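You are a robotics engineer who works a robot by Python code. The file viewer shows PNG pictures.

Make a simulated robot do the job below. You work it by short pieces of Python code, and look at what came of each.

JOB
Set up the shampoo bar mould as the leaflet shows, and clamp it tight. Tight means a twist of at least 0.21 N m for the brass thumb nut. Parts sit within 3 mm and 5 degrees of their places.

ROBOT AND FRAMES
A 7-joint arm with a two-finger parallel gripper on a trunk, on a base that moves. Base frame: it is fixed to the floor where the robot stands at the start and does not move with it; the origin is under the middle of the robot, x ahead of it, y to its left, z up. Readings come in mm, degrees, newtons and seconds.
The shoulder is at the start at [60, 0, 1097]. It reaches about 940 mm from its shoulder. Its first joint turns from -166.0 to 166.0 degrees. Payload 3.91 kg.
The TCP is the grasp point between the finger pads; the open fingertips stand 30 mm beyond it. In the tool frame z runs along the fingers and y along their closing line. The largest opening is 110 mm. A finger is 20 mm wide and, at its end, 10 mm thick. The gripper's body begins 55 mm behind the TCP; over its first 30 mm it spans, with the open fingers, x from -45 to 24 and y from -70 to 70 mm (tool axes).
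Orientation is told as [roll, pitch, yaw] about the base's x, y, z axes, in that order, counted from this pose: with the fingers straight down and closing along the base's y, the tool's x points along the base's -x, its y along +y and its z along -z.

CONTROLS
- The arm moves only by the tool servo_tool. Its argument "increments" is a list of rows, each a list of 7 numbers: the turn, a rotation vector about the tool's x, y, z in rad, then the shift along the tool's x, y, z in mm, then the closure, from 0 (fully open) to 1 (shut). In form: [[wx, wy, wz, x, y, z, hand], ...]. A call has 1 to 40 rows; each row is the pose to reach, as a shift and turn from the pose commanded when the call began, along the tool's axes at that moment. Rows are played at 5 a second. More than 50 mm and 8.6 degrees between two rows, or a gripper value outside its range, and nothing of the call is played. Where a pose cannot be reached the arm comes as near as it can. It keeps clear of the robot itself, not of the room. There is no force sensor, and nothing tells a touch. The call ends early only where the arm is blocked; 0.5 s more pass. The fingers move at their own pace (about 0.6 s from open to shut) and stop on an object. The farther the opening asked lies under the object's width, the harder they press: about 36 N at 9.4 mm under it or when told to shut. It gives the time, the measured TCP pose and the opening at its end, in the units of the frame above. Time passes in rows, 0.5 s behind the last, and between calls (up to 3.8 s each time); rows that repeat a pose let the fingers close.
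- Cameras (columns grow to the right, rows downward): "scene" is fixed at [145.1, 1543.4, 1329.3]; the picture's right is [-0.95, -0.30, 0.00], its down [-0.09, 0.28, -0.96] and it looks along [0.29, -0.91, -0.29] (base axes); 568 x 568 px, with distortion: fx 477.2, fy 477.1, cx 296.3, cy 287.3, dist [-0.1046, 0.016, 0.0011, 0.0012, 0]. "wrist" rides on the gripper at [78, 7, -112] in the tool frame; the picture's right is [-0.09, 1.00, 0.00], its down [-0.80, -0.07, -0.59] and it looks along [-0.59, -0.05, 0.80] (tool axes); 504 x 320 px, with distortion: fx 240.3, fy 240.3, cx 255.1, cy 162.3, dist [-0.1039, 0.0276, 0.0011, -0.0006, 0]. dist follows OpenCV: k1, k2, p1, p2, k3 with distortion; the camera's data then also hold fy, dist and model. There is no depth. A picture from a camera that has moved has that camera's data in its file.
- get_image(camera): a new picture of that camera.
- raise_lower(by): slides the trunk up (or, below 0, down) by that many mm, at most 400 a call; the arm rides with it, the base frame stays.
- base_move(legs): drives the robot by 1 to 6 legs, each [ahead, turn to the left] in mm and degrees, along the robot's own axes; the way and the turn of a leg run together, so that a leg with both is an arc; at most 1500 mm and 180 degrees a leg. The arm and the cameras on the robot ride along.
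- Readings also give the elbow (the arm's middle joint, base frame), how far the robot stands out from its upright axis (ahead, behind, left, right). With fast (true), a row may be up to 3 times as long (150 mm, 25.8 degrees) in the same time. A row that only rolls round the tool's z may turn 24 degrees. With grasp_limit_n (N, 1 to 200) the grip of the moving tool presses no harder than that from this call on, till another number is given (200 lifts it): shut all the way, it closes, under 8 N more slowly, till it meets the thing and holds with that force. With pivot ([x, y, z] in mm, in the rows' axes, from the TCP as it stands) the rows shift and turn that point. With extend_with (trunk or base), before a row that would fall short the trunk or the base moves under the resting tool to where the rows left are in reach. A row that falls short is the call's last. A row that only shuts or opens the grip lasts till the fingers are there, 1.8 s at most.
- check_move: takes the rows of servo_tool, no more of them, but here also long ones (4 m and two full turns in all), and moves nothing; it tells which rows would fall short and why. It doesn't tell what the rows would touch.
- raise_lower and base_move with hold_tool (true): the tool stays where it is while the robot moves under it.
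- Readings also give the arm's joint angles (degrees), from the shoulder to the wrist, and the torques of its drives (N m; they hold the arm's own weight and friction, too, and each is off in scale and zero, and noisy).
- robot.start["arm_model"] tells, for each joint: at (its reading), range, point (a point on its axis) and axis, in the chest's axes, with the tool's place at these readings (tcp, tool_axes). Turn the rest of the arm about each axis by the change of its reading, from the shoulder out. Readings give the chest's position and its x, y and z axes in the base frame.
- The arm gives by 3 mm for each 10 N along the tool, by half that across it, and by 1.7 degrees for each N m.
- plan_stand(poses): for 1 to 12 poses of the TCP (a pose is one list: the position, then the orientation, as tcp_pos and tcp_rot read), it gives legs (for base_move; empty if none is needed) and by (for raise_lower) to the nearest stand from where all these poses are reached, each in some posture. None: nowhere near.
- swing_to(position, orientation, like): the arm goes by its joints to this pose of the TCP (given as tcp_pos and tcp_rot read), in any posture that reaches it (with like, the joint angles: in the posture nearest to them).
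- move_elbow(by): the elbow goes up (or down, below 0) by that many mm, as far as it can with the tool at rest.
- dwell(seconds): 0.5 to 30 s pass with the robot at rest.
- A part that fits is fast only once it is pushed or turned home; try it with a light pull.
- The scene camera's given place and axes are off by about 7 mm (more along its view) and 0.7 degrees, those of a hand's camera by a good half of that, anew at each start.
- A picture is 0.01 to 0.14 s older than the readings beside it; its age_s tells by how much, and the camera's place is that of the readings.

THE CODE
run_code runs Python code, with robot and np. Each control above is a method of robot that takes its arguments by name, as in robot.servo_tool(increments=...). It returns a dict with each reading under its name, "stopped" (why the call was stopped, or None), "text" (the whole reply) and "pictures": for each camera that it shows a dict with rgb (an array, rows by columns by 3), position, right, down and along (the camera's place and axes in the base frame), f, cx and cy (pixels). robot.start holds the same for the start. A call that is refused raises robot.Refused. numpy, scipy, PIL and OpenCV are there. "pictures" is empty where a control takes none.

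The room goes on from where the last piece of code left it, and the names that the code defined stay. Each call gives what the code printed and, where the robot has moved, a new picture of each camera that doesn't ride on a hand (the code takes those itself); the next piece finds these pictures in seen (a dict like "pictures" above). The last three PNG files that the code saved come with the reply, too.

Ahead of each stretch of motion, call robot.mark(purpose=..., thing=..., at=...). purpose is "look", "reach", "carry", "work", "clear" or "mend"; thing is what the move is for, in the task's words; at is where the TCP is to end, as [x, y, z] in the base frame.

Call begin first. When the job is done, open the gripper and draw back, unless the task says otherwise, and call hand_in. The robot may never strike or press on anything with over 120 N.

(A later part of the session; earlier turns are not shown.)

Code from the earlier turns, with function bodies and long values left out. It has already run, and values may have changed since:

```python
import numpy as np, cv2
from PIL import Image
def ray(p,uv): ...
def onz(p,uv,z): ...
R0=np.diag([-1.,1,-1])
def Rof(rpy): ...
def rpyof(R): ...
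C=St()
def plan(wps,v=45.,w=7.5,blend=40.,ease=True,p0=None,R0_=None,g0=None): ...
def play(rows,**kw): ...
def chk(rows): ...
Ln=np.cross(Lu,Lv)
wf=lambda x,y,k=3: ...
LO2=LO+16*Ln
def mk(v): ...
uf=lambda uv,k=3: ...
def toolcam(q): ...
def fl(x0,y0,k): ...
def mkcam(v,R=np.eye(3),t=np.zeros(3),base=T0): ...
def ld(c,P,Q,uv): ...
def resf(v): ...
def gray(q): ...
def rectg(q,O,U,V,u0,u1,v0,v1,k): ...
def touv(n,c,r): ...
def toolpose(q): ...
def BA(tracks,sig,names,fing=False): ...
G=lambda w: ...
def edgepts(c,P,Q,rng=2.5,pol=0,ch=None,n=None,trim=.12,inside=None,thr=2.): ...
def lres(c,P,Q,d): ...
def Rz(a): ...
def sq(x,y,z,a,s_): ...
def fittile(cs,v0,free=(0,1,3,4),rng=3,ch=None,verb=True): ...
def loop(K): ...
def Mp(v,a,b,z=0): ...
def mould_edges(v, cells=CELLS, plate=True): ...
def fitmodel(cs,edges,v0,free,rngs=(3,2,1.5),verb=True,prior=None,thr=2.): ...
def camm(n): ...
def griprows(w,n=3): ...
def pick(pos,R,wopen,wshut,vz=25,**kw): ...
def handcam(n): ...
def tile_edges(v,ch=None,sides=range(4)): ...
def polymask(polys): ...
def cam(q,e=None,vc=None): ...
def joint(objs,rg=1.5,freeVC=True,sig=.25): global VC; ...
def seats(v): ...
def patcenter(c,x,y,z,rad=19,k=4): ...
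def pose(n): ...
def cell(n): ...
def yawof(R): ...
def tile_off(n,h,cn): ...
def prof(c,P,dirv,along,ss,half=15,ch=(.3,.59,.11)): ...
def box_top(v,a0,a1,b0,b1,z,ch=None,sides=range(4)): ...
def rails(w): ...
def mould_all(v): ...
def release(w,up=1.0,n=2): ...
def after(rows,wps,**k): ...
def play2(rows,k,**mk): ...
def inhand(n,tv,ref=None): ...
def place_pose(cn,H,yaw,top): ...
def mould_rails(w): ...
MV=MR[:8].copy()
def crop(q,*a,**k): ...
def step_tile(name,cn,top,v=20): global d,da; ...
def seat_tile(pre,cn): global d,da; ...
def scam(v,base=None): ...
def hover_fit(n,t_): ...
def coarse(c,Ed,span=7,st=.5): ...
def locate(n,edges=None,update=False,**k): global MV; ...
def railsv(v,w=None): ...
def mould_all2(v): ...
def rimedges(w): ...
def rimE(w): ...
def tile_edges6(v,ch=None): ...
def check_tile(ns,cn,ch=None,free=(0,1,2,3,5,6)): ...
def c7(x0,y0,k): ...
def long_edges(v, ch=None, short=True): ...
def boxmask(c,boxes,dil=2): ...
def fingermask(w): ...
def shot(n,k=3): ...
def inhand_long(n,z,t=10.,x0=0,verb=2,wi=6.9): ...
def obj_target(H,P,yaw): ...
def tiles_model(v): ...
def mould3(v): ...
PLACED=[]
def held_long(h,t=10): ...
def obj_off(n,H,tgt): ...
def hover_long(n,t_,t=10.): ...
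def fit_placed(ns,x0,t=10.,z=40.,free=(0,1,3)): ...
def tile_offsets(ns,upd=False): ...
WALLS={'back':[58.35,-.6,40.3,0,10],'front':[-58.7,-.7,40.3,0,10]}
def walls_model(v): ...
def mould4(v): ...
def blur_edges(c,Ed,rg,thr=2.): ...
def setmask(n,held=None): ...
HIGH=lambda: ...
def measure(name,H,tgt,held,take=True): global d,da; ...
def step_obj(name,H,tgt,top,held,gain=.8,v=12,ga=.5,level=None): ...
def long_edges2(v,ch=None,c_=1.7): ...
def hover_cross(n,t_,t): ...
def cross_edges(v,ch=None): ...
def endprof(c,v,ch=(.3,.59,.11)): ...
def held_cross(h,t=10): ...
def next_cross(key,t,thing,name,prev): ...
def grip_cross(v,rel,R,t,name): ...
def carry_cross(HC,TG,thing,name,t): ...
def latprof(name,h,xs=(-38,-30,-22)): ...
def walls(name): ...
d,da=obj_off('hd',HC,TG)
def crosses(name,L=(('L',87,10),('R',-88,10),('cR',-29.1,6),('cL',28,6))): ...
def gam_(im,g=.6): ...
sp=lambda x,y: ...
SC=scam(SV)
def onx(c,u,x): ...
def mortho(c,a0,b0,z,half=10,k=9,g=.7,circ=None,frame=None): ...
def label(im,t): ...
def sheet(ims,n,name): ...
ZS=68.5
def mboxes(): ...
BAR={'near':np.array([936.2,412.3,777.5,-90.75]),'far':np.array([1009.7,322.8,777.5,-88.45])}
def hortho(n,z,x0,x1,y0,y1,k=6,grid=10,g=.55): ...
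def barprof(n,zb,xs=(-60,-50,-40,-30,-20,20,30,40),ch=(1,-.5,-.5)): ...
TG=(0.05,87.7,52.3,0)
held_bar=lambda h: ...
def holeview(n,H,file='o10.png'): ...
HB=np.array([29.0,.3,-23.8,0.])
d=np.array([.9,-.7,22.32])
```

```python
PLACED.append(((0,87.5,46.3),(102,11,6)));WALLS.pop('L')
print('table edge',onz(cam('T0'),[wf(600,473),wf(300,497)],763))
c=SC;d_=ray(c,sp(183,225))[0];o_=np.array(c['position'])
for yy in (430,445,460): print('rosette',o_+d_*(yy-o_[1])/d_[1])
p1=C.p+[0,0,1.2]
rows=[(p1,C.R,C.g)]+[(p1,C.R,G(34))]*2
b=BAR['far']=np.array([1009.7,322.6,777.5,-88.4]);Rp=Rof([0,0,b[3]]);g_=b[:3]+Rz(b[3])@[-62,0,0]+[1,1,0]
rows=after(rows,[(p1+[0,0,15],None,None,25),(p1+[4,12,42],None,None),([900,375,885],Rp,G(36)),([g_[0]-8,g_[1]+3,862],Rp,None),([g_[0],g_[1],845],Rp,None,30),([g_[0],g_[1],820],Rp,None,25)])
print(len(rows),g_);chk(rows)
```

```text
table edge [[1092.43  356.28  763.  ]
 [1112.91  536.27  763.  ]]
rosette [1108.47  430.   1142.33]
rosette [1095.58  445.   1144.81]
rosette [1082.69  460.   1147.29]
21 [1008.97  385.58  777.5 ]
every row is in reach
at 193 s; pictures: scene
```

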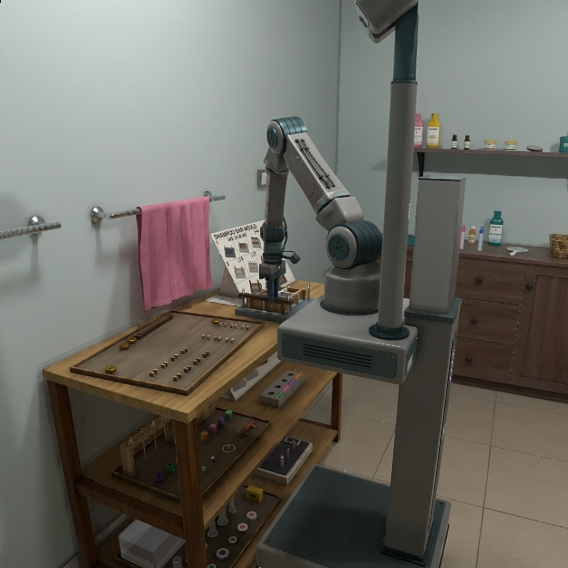

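```python
robot.mark(purpose='clear',thing='clamp bar',at=(C.p+[0,0,43]).tolist())
robot.mark(purpose='reach',thing='clamp bar',at=[g_[0],g_[1],801])
play(rows);shot('ja')
R,t=pose('ja');print(t,C.p,yawof(R));zb=777.5-t[2]
Image.fromarray(hortho('ja',zb,-80,70,-45,30)).save('o14.png');o=barprof('ja',zb,(-35,-20,-10,0,20,40,55))
```

```text
t 197.8 tcp [1008.1, 385.5, 819.7] [-0.2, 0.0, -88.5] w 34.7 | err [-0.87 -0.08 -0.3 ] [-0.01  0.2  -0.1 ] stopped None
  q [-25.3, 70.3, -36.1, 65.6, 41.7, 56.6, 66.6] tq [0.22, -24.73, -5.28, -6.43, -0.21, 0.08, -0.02] chest [297.9, 389.6, 1095.8]
[1007.92  386.2   820.2 ] [1008.97  385.58  820.  ] -88.53598236214923
[[-35.   -11.61  10.65  -0.48  22.26]
 [-20.   -11.44  10.54  -0.45  21.98]
 [-10.   -11.46  10.75  -0.36  22.21]
 [  0.   -12.39  10.38  -1.01  22.77]
 [ 20.   -10.57  10.74   0.09  21.31]
 [ 40.   -10.94  10.75  -0.1   21.69]
 [ 55.   -11.28  10.9   -0.19  22.18]]
at 198 s; pictures: scene, ja.png, o14.png
```

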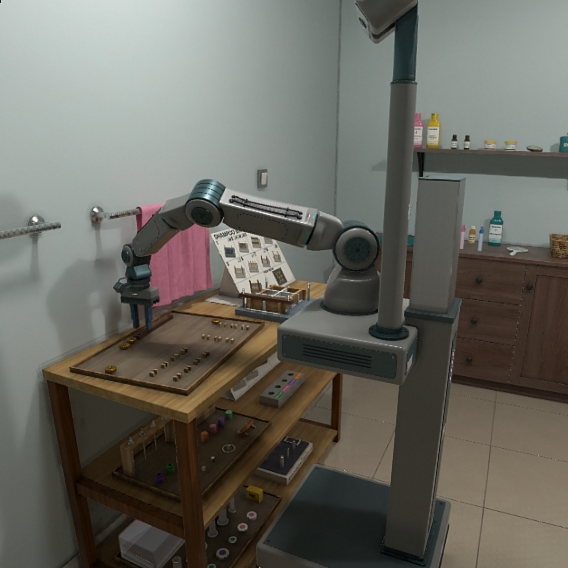

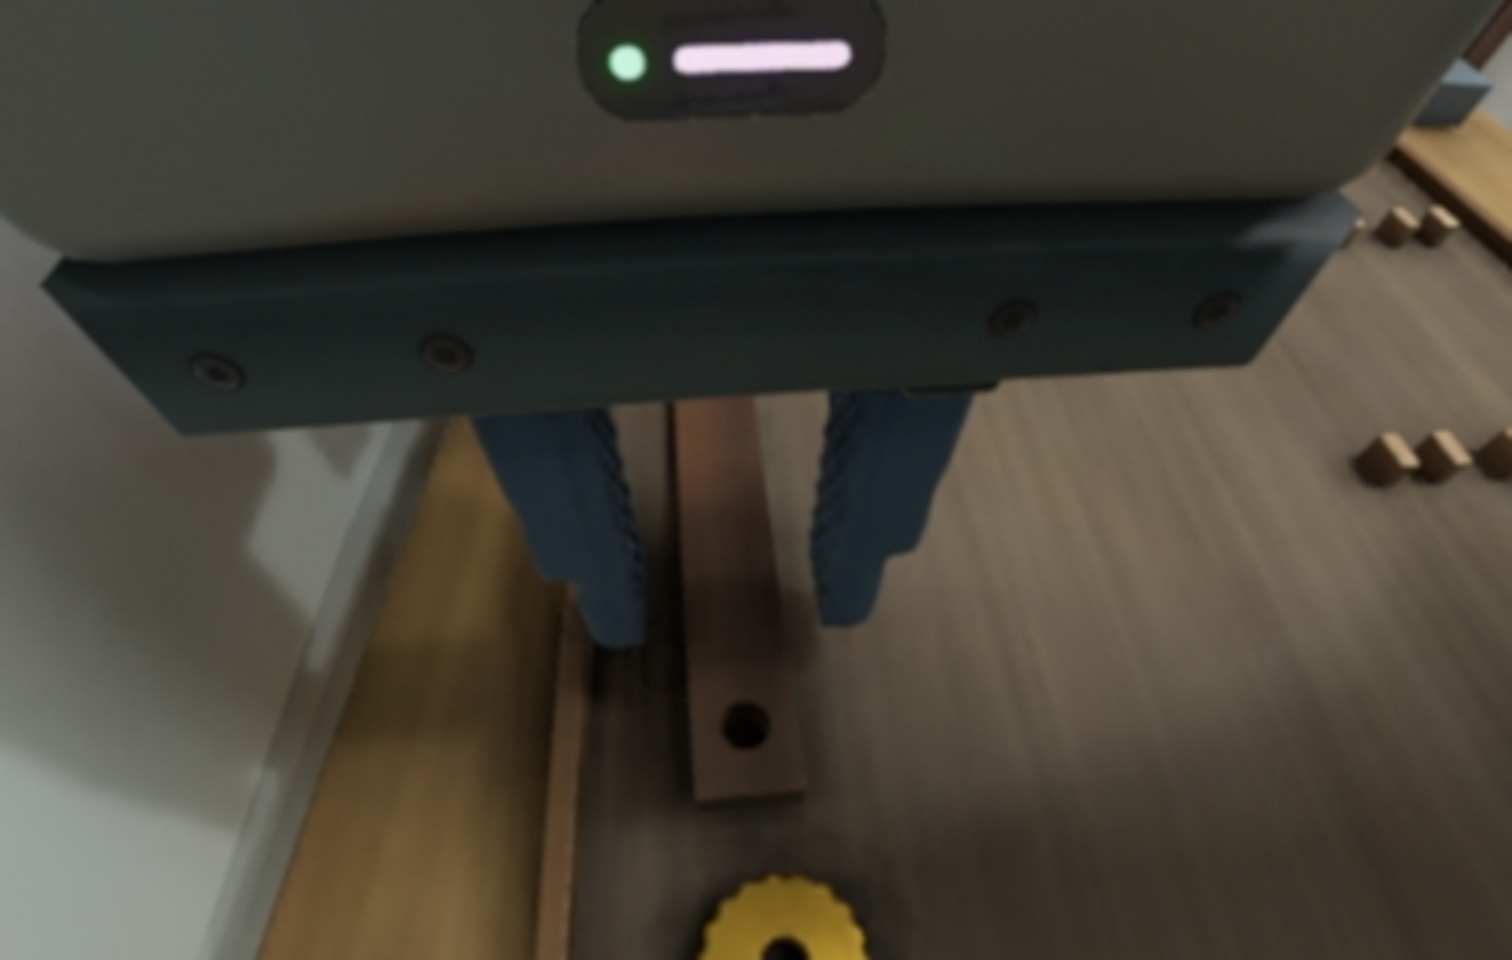

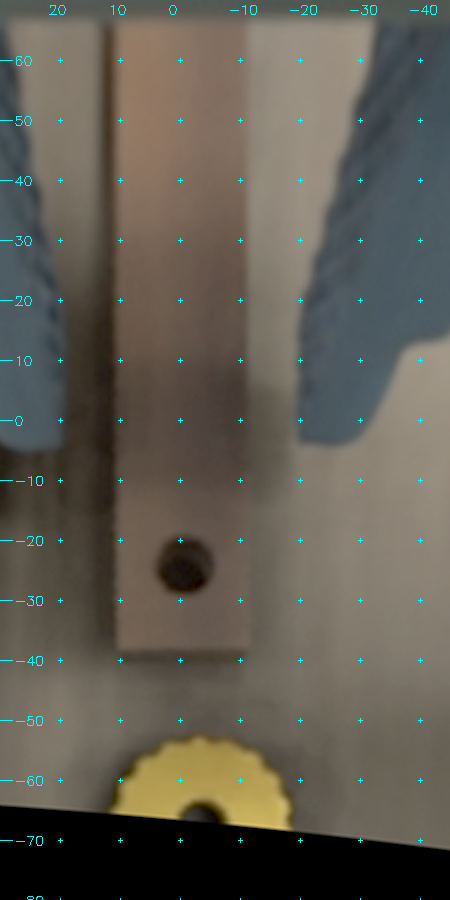

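```python
pick(C.p+R@R0@np.array([2,-.6,-19.1]),C.R,34,0,vz=15);shot('jb')
R,t=pose('jb');print(t)
zb=777.5-t[2]
Image.fromarray(hortho('jb',zb,-50,50,-25,25,10)).save('o15.png');o=barprof('jb',zb,(-34,-28,-20,30,40))
```

```text
t 199.3 tcp [1007.6, 384.2, 800.7] [-0.2, -0.1, -88.5] w 20.8 | err [-0.75  0.63 -0.2 ] [-0.11  0.2  -0.1 ] stopped None
  q [-24.8, 72.0, -35.2, 65.1, 42.1, 55.1, 66.2] tq [0.67, -25.02, -4.72, -5.74, -0.08, -0.01, -0.05] chest [297.8, 389.6, 1095.8]
[1006.77  384.58  800.9 ]
[[-34.   -10.79  11.31   0.26  22.1 ]
 [-28.   -10.92  11.29   0.18  22.21]
 [-20.   -10.87  11.42   0.27  22.29]
 [ 30.   -13.64  12.22  -0.71  25.86]
 [ 40.   -10.4   11.83   0.72  22.22]]
at 199 s; pictures: scene, jb.png, o15.png
```

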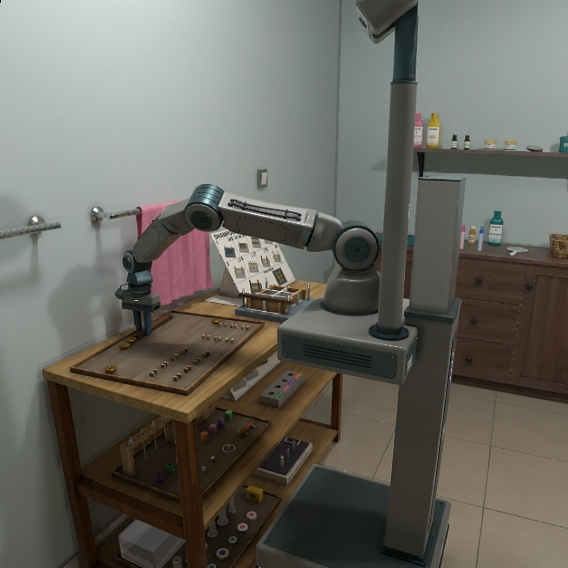

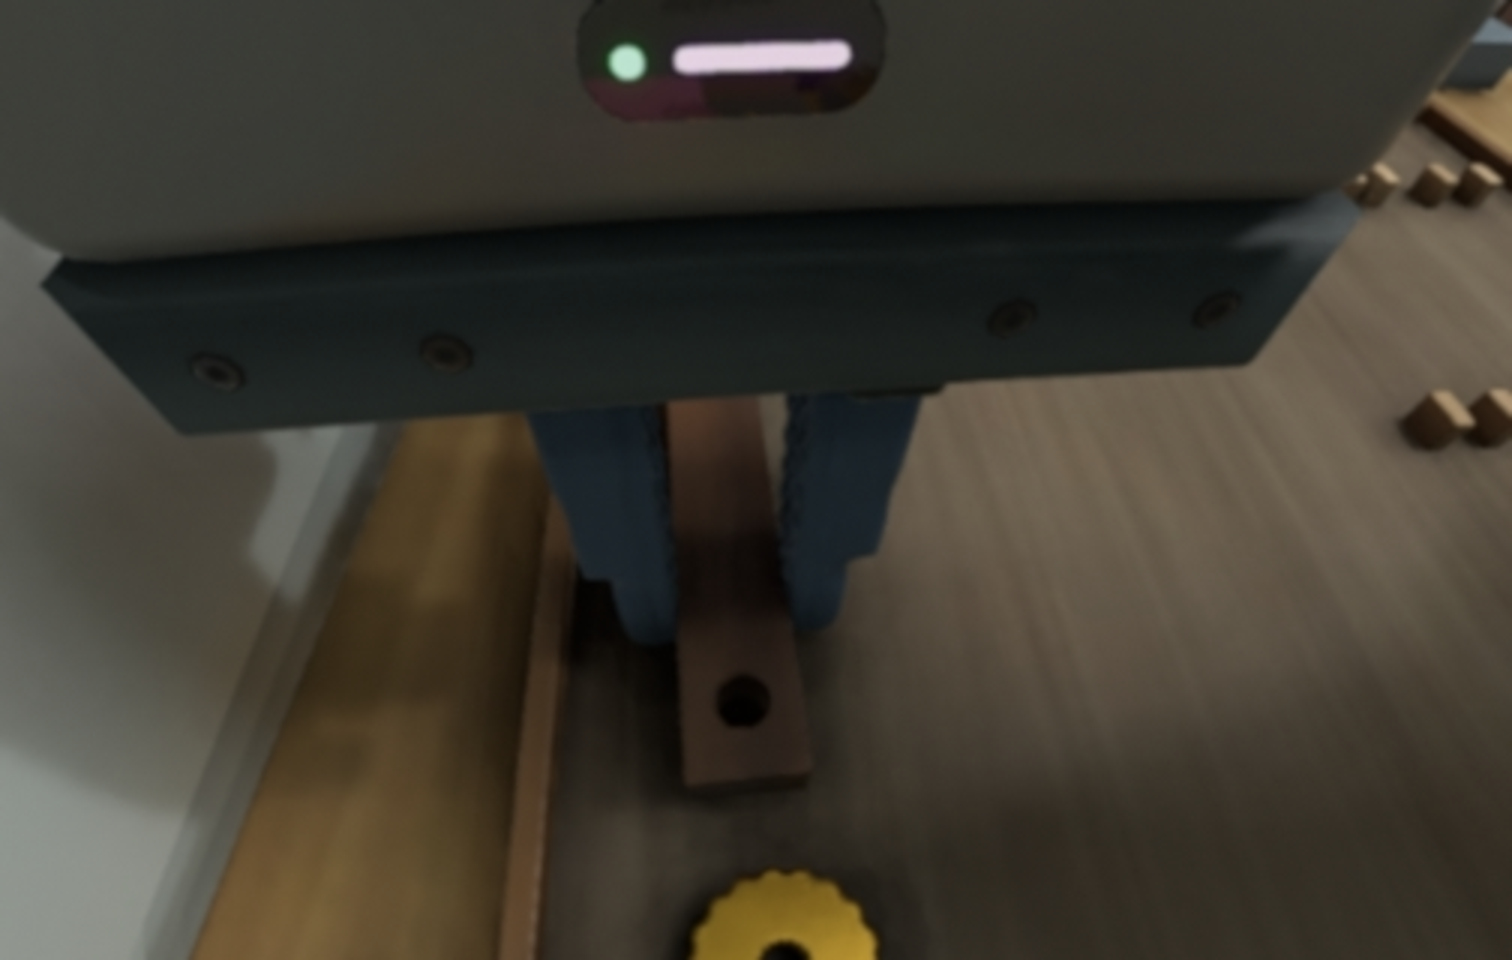

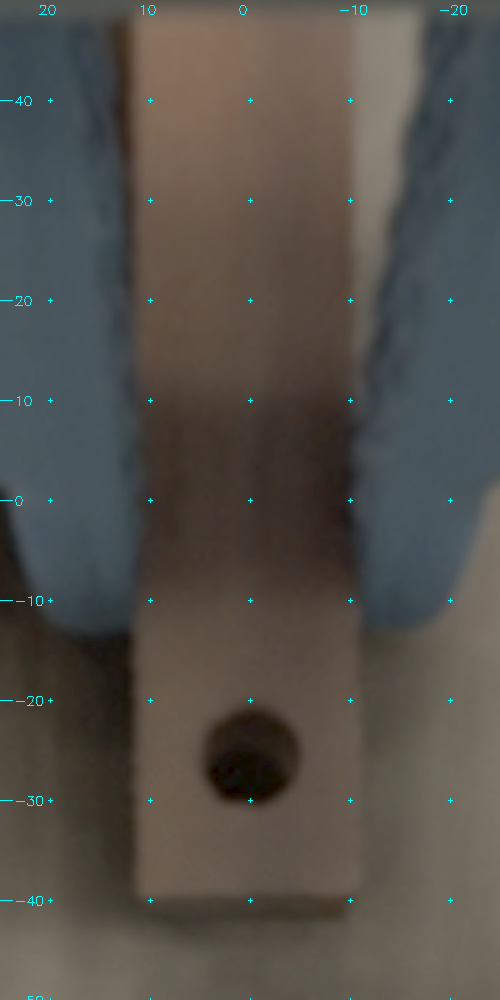

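```python
HB=np.array([-25.7+87.7,.3,-23.4,0.1]);TG=(0.3,-87.7,52.3,0)
p_,R=obj_target(HB,Mp(MV,TG[0],TG[1],ZS+12+10),MV[3]);p_+=[0,0,-.5];print(p_,rpyof(R))
rows=plan([(C.p+[0,0,14],None,None,14),(C.p+[-50,2,22],None,None,30),([900,370,865],Rof([0,0,-82]),None),([765,225,912],Rof([0,0,-42]),None),([p_[0]+15,p_[1]+90,912],R,None),([p_[0],p_[1]+3,911],R,None),(p_,R,None,15)])
for p,Rr,g in rows:
    e=p+Rr@R0@np.array([164,0,-30]);print(p.round(),round(yawof(Rr)),'far end',e.round(),'leaflet',round((e-LO2)@Ln))
chk(rows)
```

```text
[632.12 -81.06 894.35] [ 0.    0.   -6.97]
[1008.  384.  806.] -88 far end [1013.  220.  776.] leaflet -143
[999. 384. 815.] -88 far end [1003.  220.  785.] leaflet -130
[972. 385. 821.] -88 far end [977. 221. 791.] leaflet -105
[940. 380. 836.] -86 far end [951. 217. 806.] leaflet -75
[907. 369. 859.] -82 far end [929. 207. 829.] leaflet -46
[879. 347. 872.] -76 far end [919. 188. 842.] leaflet -33
[854. 320. 881.] -68 far end [914. 168. 851.] leaflet -27
[829. 294. 890.] -61 far end [909. 150. 860.] leaflet -20
[804. 267. 898.] -54 far end [901. 135. 868.] leaflet -12
[779. 240. 907.] -46 far end [893. 121. 877.] leaflet -1
[756. 207. 912.] -39 far end [883. 103. 882.] leaflet 7
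[734. 169. 912.] -33 far end [872.  80. 882.] leaflet 14
[713. 130. 912.] -27 far end [860.  56. 882.] leaflet 22
[692.  91. 912.] -20 far end [846.  34. 882.] leaflet 31
[671.  52. 912.] -14 far end [830.  12. 882.] leaflet 42
[651.  12. 912.] -9 far end [814. -12. 882.] leaflet 53
[640. -30. 912.] -7 far end [803. -50. 882.] leaflet 57
[634. -67. 909.] -7 far end [797. -87. 879.] leaflet 57
[632. -80. 899.] -7 far end [ 795. -100.  869.] leaflet 52
[632. -81. 894.] -7 far end [ 795. -101.  864.] leaflet 50
every row is in reach
at 199 s; pictures: scene
```

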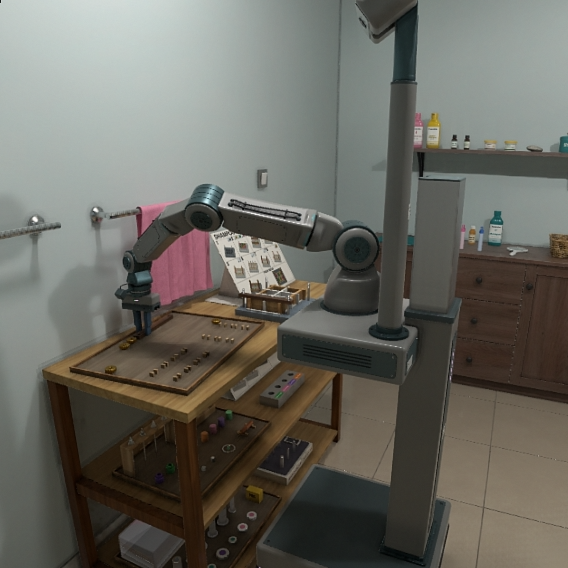

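```python
robot.mark(purpose='carry',thing='clamp bar',at=(p_-[0,0,38]).tolist())
play(rows);measure('jc',HB,TG,held_bar(HB));print(d,da);walls('jc');crosses('jc',(('cR',-29.1,6),('cL',28,6)))
Image.fromarray(hortho('jc',HB[2],-50,50,-25,25,10)).save('o16.png');o=barprof('jc',HB[2],(-34,-28,-20,30,35,40),ch=(.3,.59,.11));holeview('jc',HB,'o17.png')
```

```text
t 203.9 tcp [633.5, -82.2, 892.7] [0.2, -0.1, -6.8] w 20.8 | err [ 1.38 -1.14 -1.65] [ 0.19 -0.12  0.17] stopped None
  q [38.9, 45.1, -18.6, 97.4, 20.4, 40.9, -68.3] tq [0.6, -20.33, -2.09, -6.81, -0.15, 0.17, -0.05] chest [299.3, 390.2, 1098.6]
jc coarse 15.2 -1.5 0.0 e [ 0.93  0.28 -0.39 -0.01  0.04 -0.03] true-cmd [ 1.86 -1.19 -1.57]
thing in mould axes [  2.32 -88.52  88.52] yaw 0.09 lean [-0.08 -0.12]
[ 2.02 -0.82 36.22] 0.08814416727510377
jc front [-58.82  -1.2   40.3 ] 0.02
jc white [ 0.04 -1.11 40.3 ] -0.09
jc cR [ -0.76 -28.82  40.3 ] 0.27
jc cL [-0.55 28.27 40.3 ] 0.17
[[-34.   -10.75  11.7    0.47  22.45]
 [-28.   -10.41  11.66   0.62  22.07]
 [-20.   -10.53  11.45   0.46  21.98]
 [ 30.    -9.98  13.18   1.6   23.16]
 [ 35.    -9.96  11.14   0.59  21.1 ]
 [ 40.    -9.89  11.25   0.68  21.14]]
stud by model, hand frame [-28.05   1.06 -43.29] hole -25.700000000000003 0.3
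at 204 s; pictures: scene, jc.png, o16.png, o17.png
```

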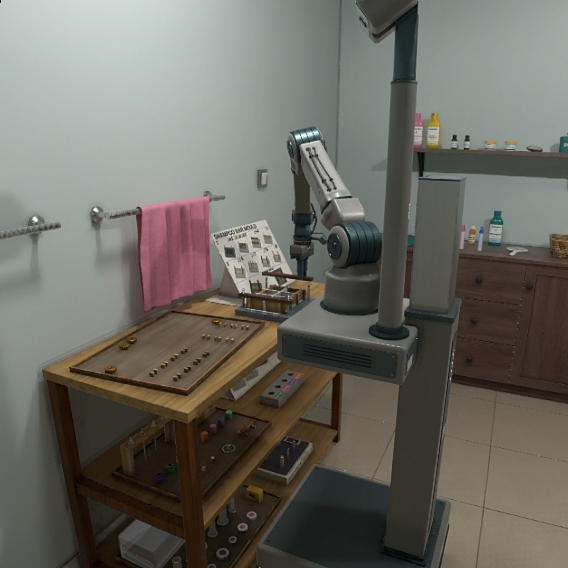

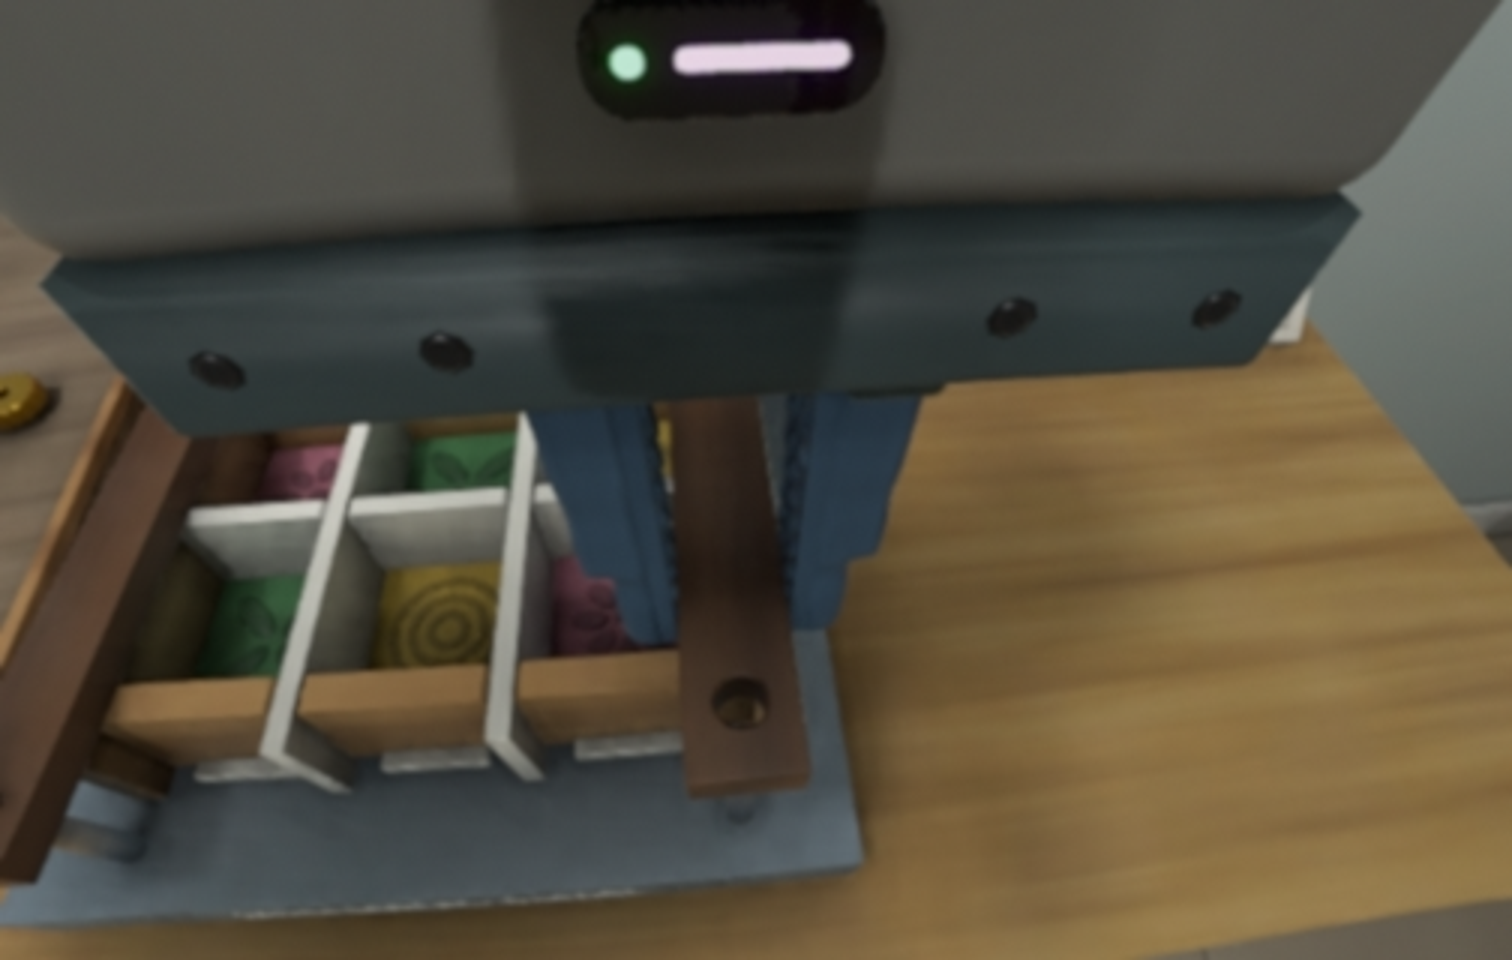

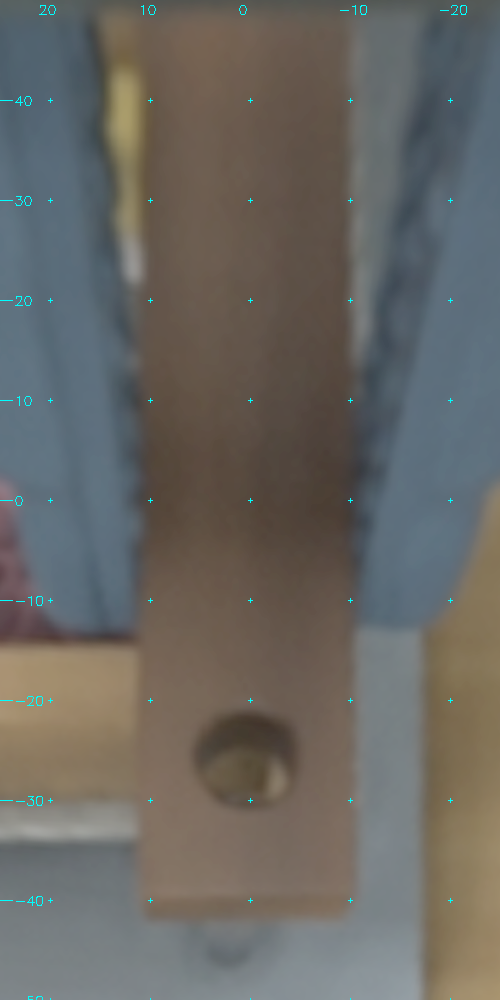

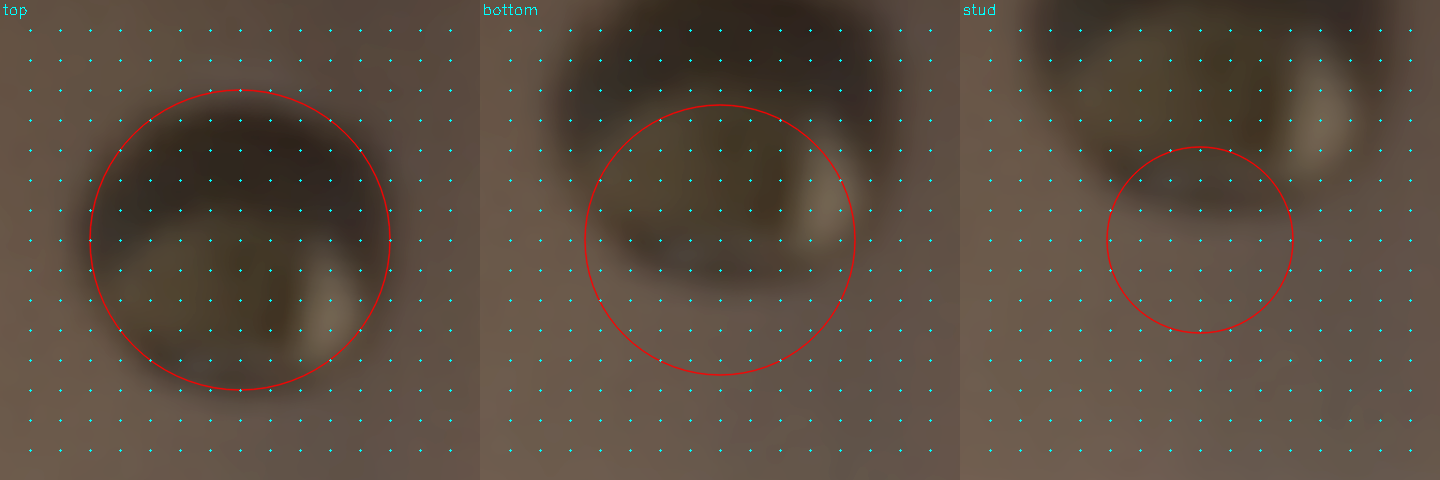

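```python
HB=np.array([61.85,.6,-23.4,0.1]);TG=(0.55,-87.8,52.3,0);d,da=obj_off('jc',HB,TG)
step_obj('jd',HB,TG,82.5,held_bar(HB),gain=.8,v=6,ga=.5);print(d,da);holeview('jd',HB,'o18.png')
```

```text
thing in mould axes [  2.17 -88.22  88.52] yaw 0.09 lean [-0.08 -0.12]
t 204.7 tcp [630.0, -81.1, 887.9] [0.2, -0.1, -6.8] w 20.8 | err [-0.87 -0.58 -0.43] [ 0.19 -0.12  0.22] stopped None
  q [39.3, 45.4, -18.4, 97.8, 20.6, 40.1, -68.7] tq [0.57, -19.56, -1.77, -5.9, 0.01, -0.03, -0.15] chest [299.4, 390.0, 1098.6]
jd coarse 15.2 -2.0 -0.5 e [ 1.21  0.2  -0.79 -0.04  0.06  0.02] true-cmd [ 0.43 -1.06 -0.95]
thing in mould axes [ -0.58 -87.82  83.1 ] yaw 0.15 lean [-0.06 -0.08]
[-1.13 -0.02 30.8 ] 0.14646363341013569
stud by model, hand frame [-25.29   0.67 -37.9 ] hole -25.85 0.6
at 205 s; pictures: scene, jd.png, o18.png
```

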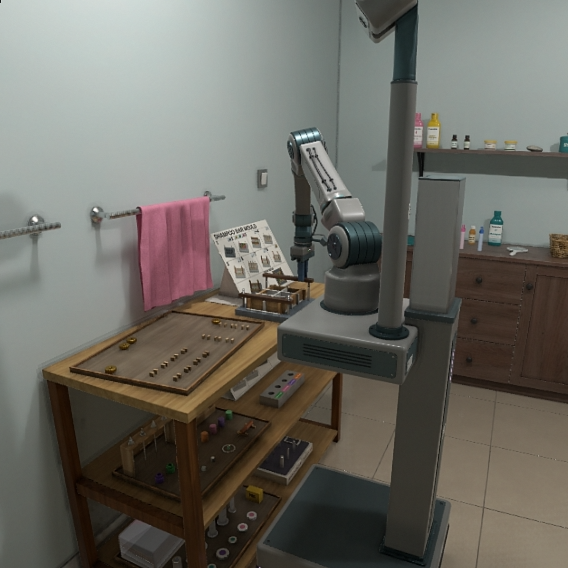

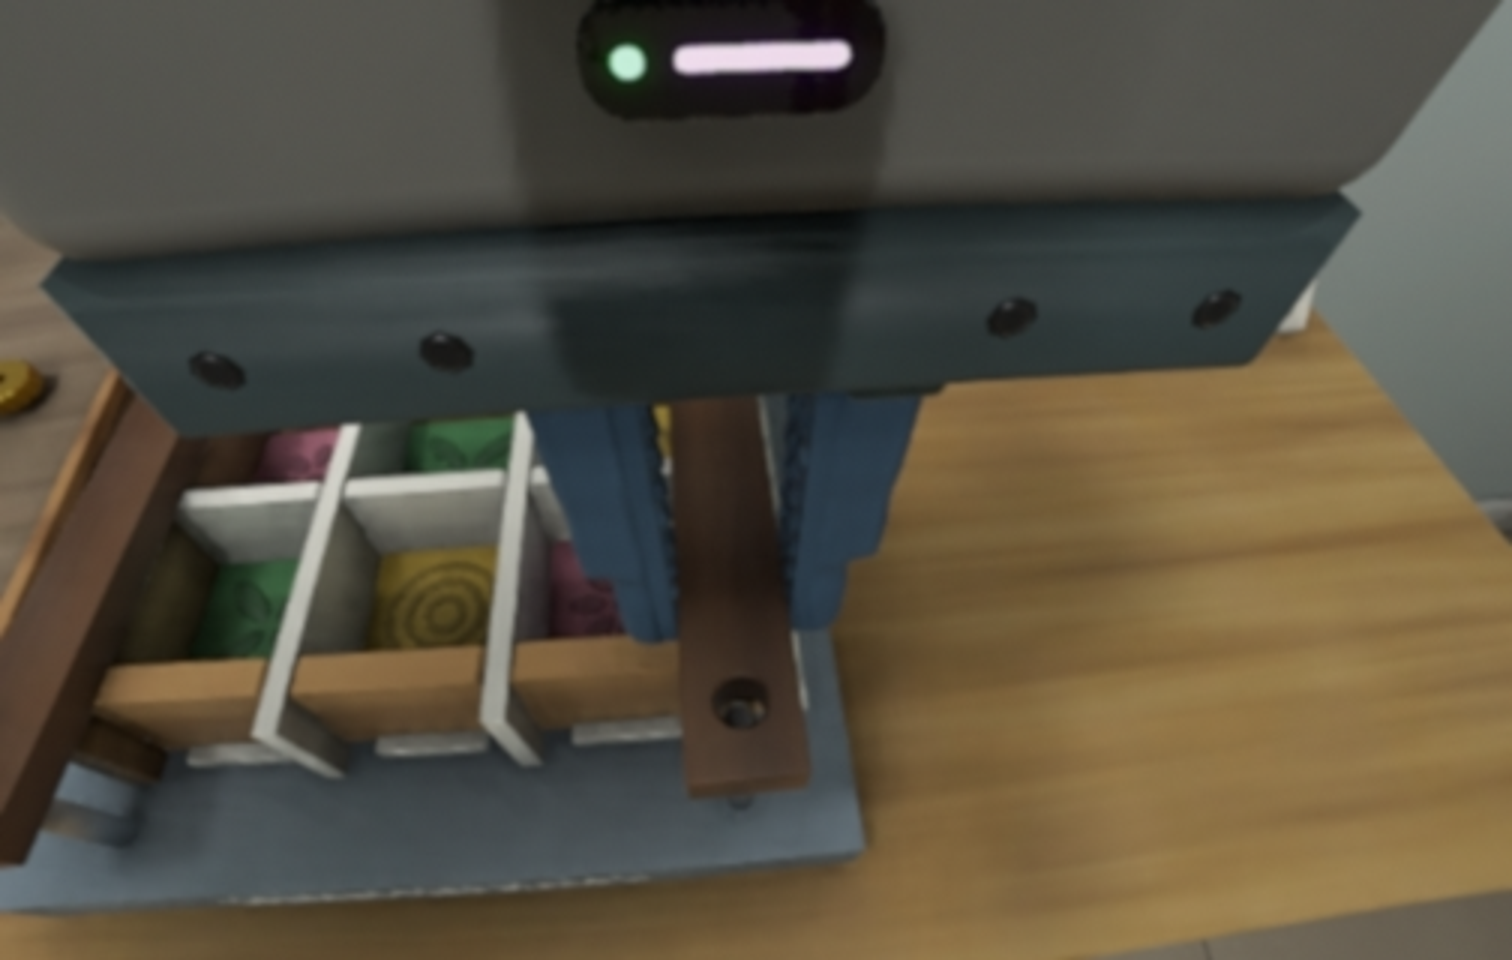

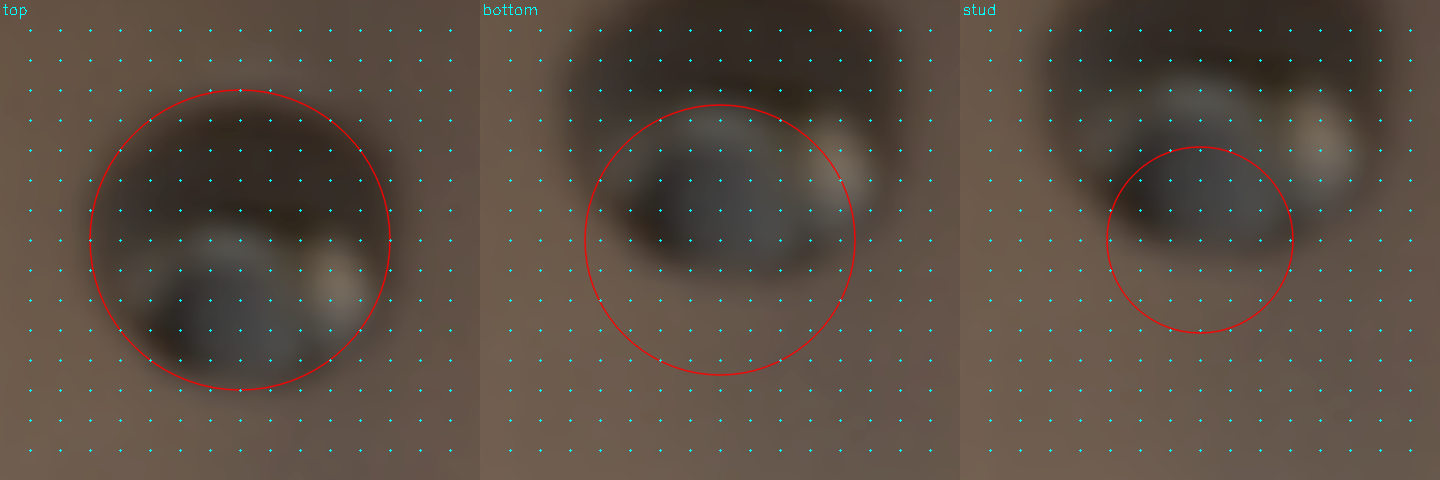

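```python
step_obj('je',HB,TG,75,held_bar(HB),gain=.75,v=4,ga=.5);print(d,da);holeview('je',HB,'o19.png')
```

```text
t 205.8 tcp [631.9, -80.6, 880.5] [0.2, -0.1, -6.8] w 20.8 | err [ 0.17 -0.07  0.27] [ 0.19 -0.12  0.29] stopped None
  q [39.4, 46.1, -18.0, 97.9, 20.8, 39.3, -68.8] tq [0.64, -20.06, -2.1, -6.25, -0.09, -0.02, -0.11] chest [299.4, 390.1, 1098.6]
je coarse 15.3 -1.5 0.0 e [ 0.73 -0.07 -0.03 -0.02  0.06  0.03] true-cmd [ 0.1  -0.14 -0.2 ]
thing in mould axes [ -0.16 -86.84  75.76] yaw 0.14 lean [-0.06 -0.14]
[-0.71  0.96 23.46] 0.14324630503089963
stud by model, hand frame [-25.7   -0.31 -30.56] hole -25.85 0.6
at 206 s; pictures: scene, je.png, o19.png
```

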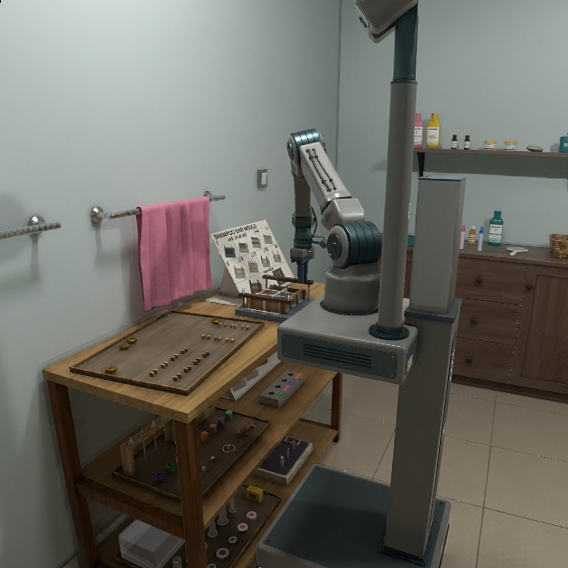

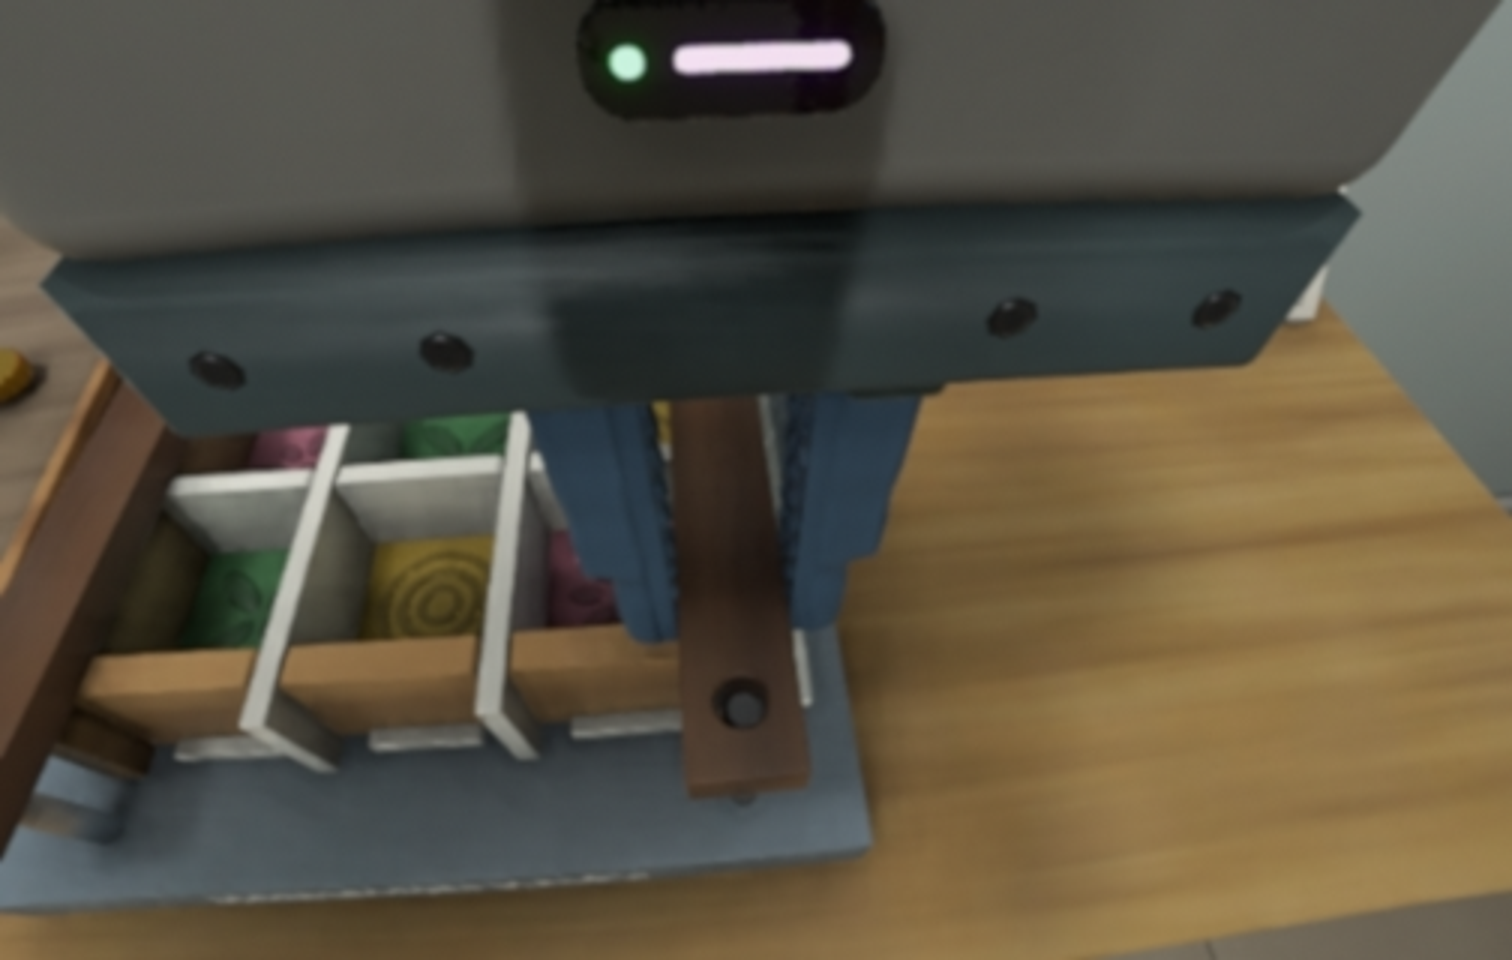

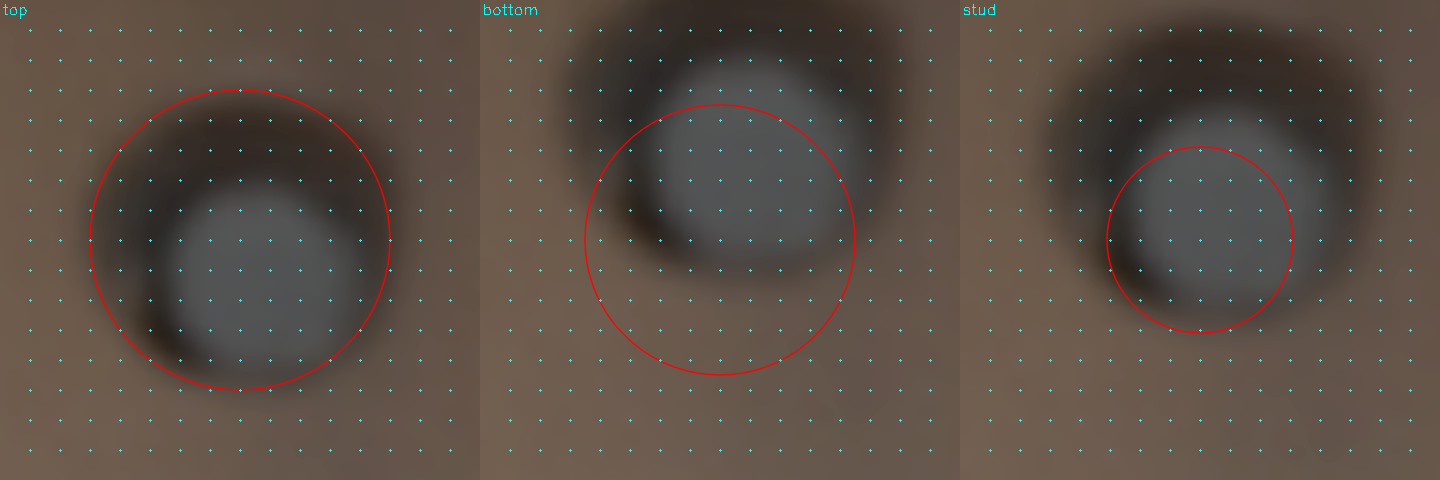

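```python
ss=np.arange(-45,-35,.25)
for n in ('jc','jd','je'):
    pr=prof(handcam(n),[0,7,HB[2]],[1,0,0],[0,1,0],ss,2.5,(1,0,-1));g=np.gradient(pr);w=np.clip(g,0,None)[:22]**2;print(n,'end',(w*ss[:22]).sum()/w.sum())
    s2=np.arange(-24,-17,.25);pr=prof(handcam(n),[0,.6,HB[2]],[1,0,0],[0,1,0],s2,1.5);w=np.clip(np.gradient(pr),0,None)**2;print('hole far edge',(w*s2).sum()/w.sum())
o=barprof('jd',HB[2],(-34,-28,35,40),ch=(1,0,-1));o=barprof('je',HB[2],(-34,-28,35,40),ch=(1,0,-1))
s=np.mean([robot.get_image(camera='scene')['pictures']['scene']['rgb'] for _ in range(4)],0).astype('u1')
Image.fromarray(gam_(s,.7)).crop((230,255,330,330)).resize((1200,900),Image.BICUBIC).save('o20.png')
```

```text
jc end -41.99255681619223
hole far edge -21.180290013065747
jd end -41.96256071607521
hole far edge -21.198636848276312
je end -41.98692473605129
hole far edge -21.196249943604478
[[-34.   -10.72  11.31   0.3   22.04]
 [-28.   -10.78  11.26   0.24  22.04]
 [ 35.   -11.17  13.66   1.24  24.83]
 [ 40.   -11.2   13.81   1.3   25.01]]
[[-34.   -10.72  11.31   0.3   22.03]
 [-28.   -10.74  11.36   0.31  22.1 ]
 [ 35.   -10.24  13.55   1.65  23.79]
 [ 40.   -10.31  13.74   1.72  24.05]]
at 206 s; pictures: o20.png
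```

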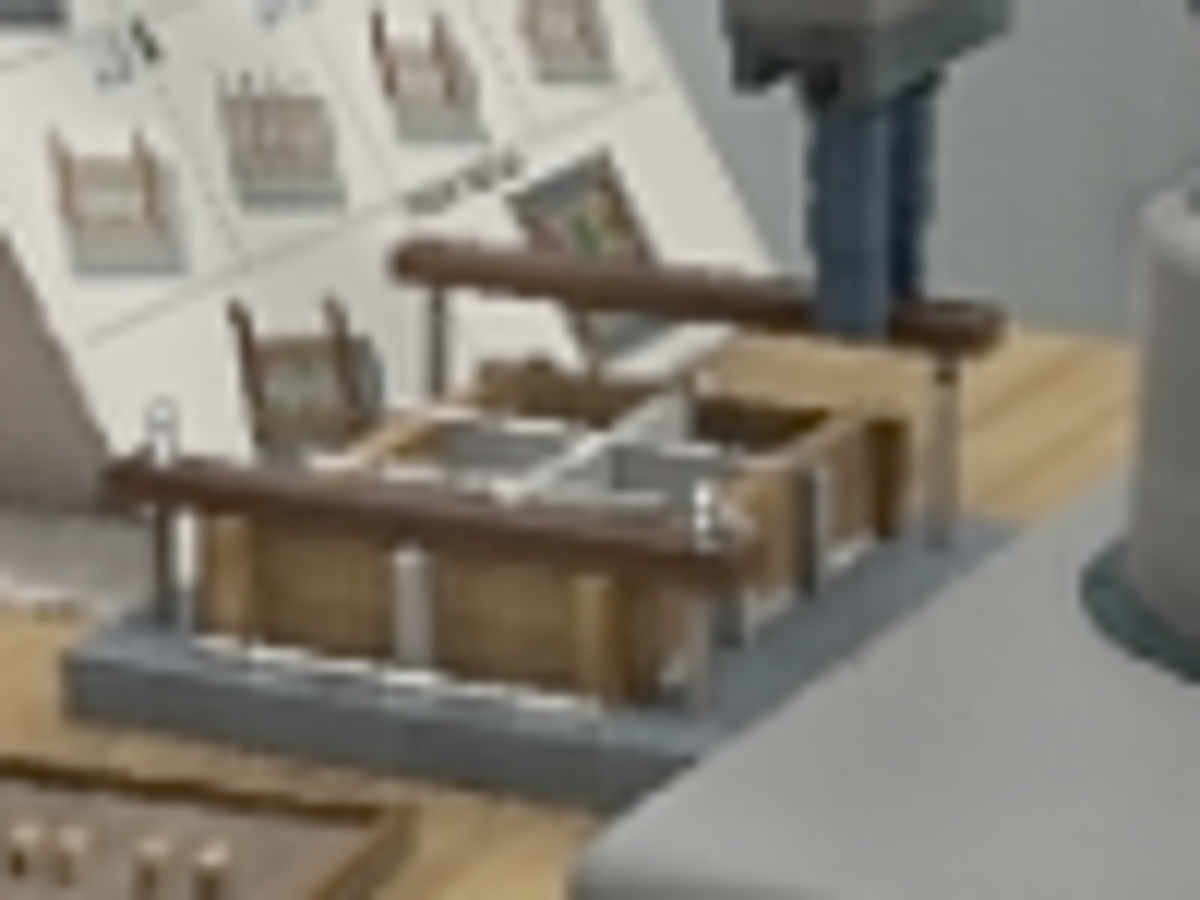

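```python
step_obj('jf',HB,TG,51.5,held_bar(HB),gain=.7,v=6,ga=.5);print(d,da)
for n in ('jf',):
    pr=prof(handcam(n),[0,7,HB[2]],[1,0,0],[0,1,0],ss,2.5,(1,0,-1));g=np.gradient(pr);w=np.clip(g,0,None)[:22]**2;print(n,'end',(w*ss[:22]).sum()/w.sum())
s=np.mean([robot.get_image(camera='scene')['pictures']['scene']['rgb'] for _ in range(4)],0).astype('u1')
Image.fromarray(gam_(s,.7)).crop((230,255,330,330)).resize((1200,900),Image.BICUBIC).save('o21.png')
```

```text
t 207.1 tcp [631.6, -80.1, 857.4] [0.0, -0.1, -7.3] w 20.8 | err [-0.55  1.08  1.42] [-0.01 -0.1  -0.14] stopped None
  q [40.2, 48.9, -17.0, 97.3, 21.5, 37.1, -69.0] tq [1.11, -18.3, -1.41, -5.53, 0.05, -0.17, 0.06] chest [299.2, 390.4, 1098.7]
jf coarse 15.8 -2.0 0.5 e [ 1.35 -0.68 -1.28 -0.07  0.01  0.04] true-cmd [ 0.35 -0.5  -0.25]
thing in mould axes [  0.64 -88.22  51.48] yaw -0.23 lean [-0.09  0.01]
[ 0.09 -0.42 -0.82] -0.2252260249038187
jf end -41.98349480175266
at 207 s; pictures: scene, jf.png, o21.png
```

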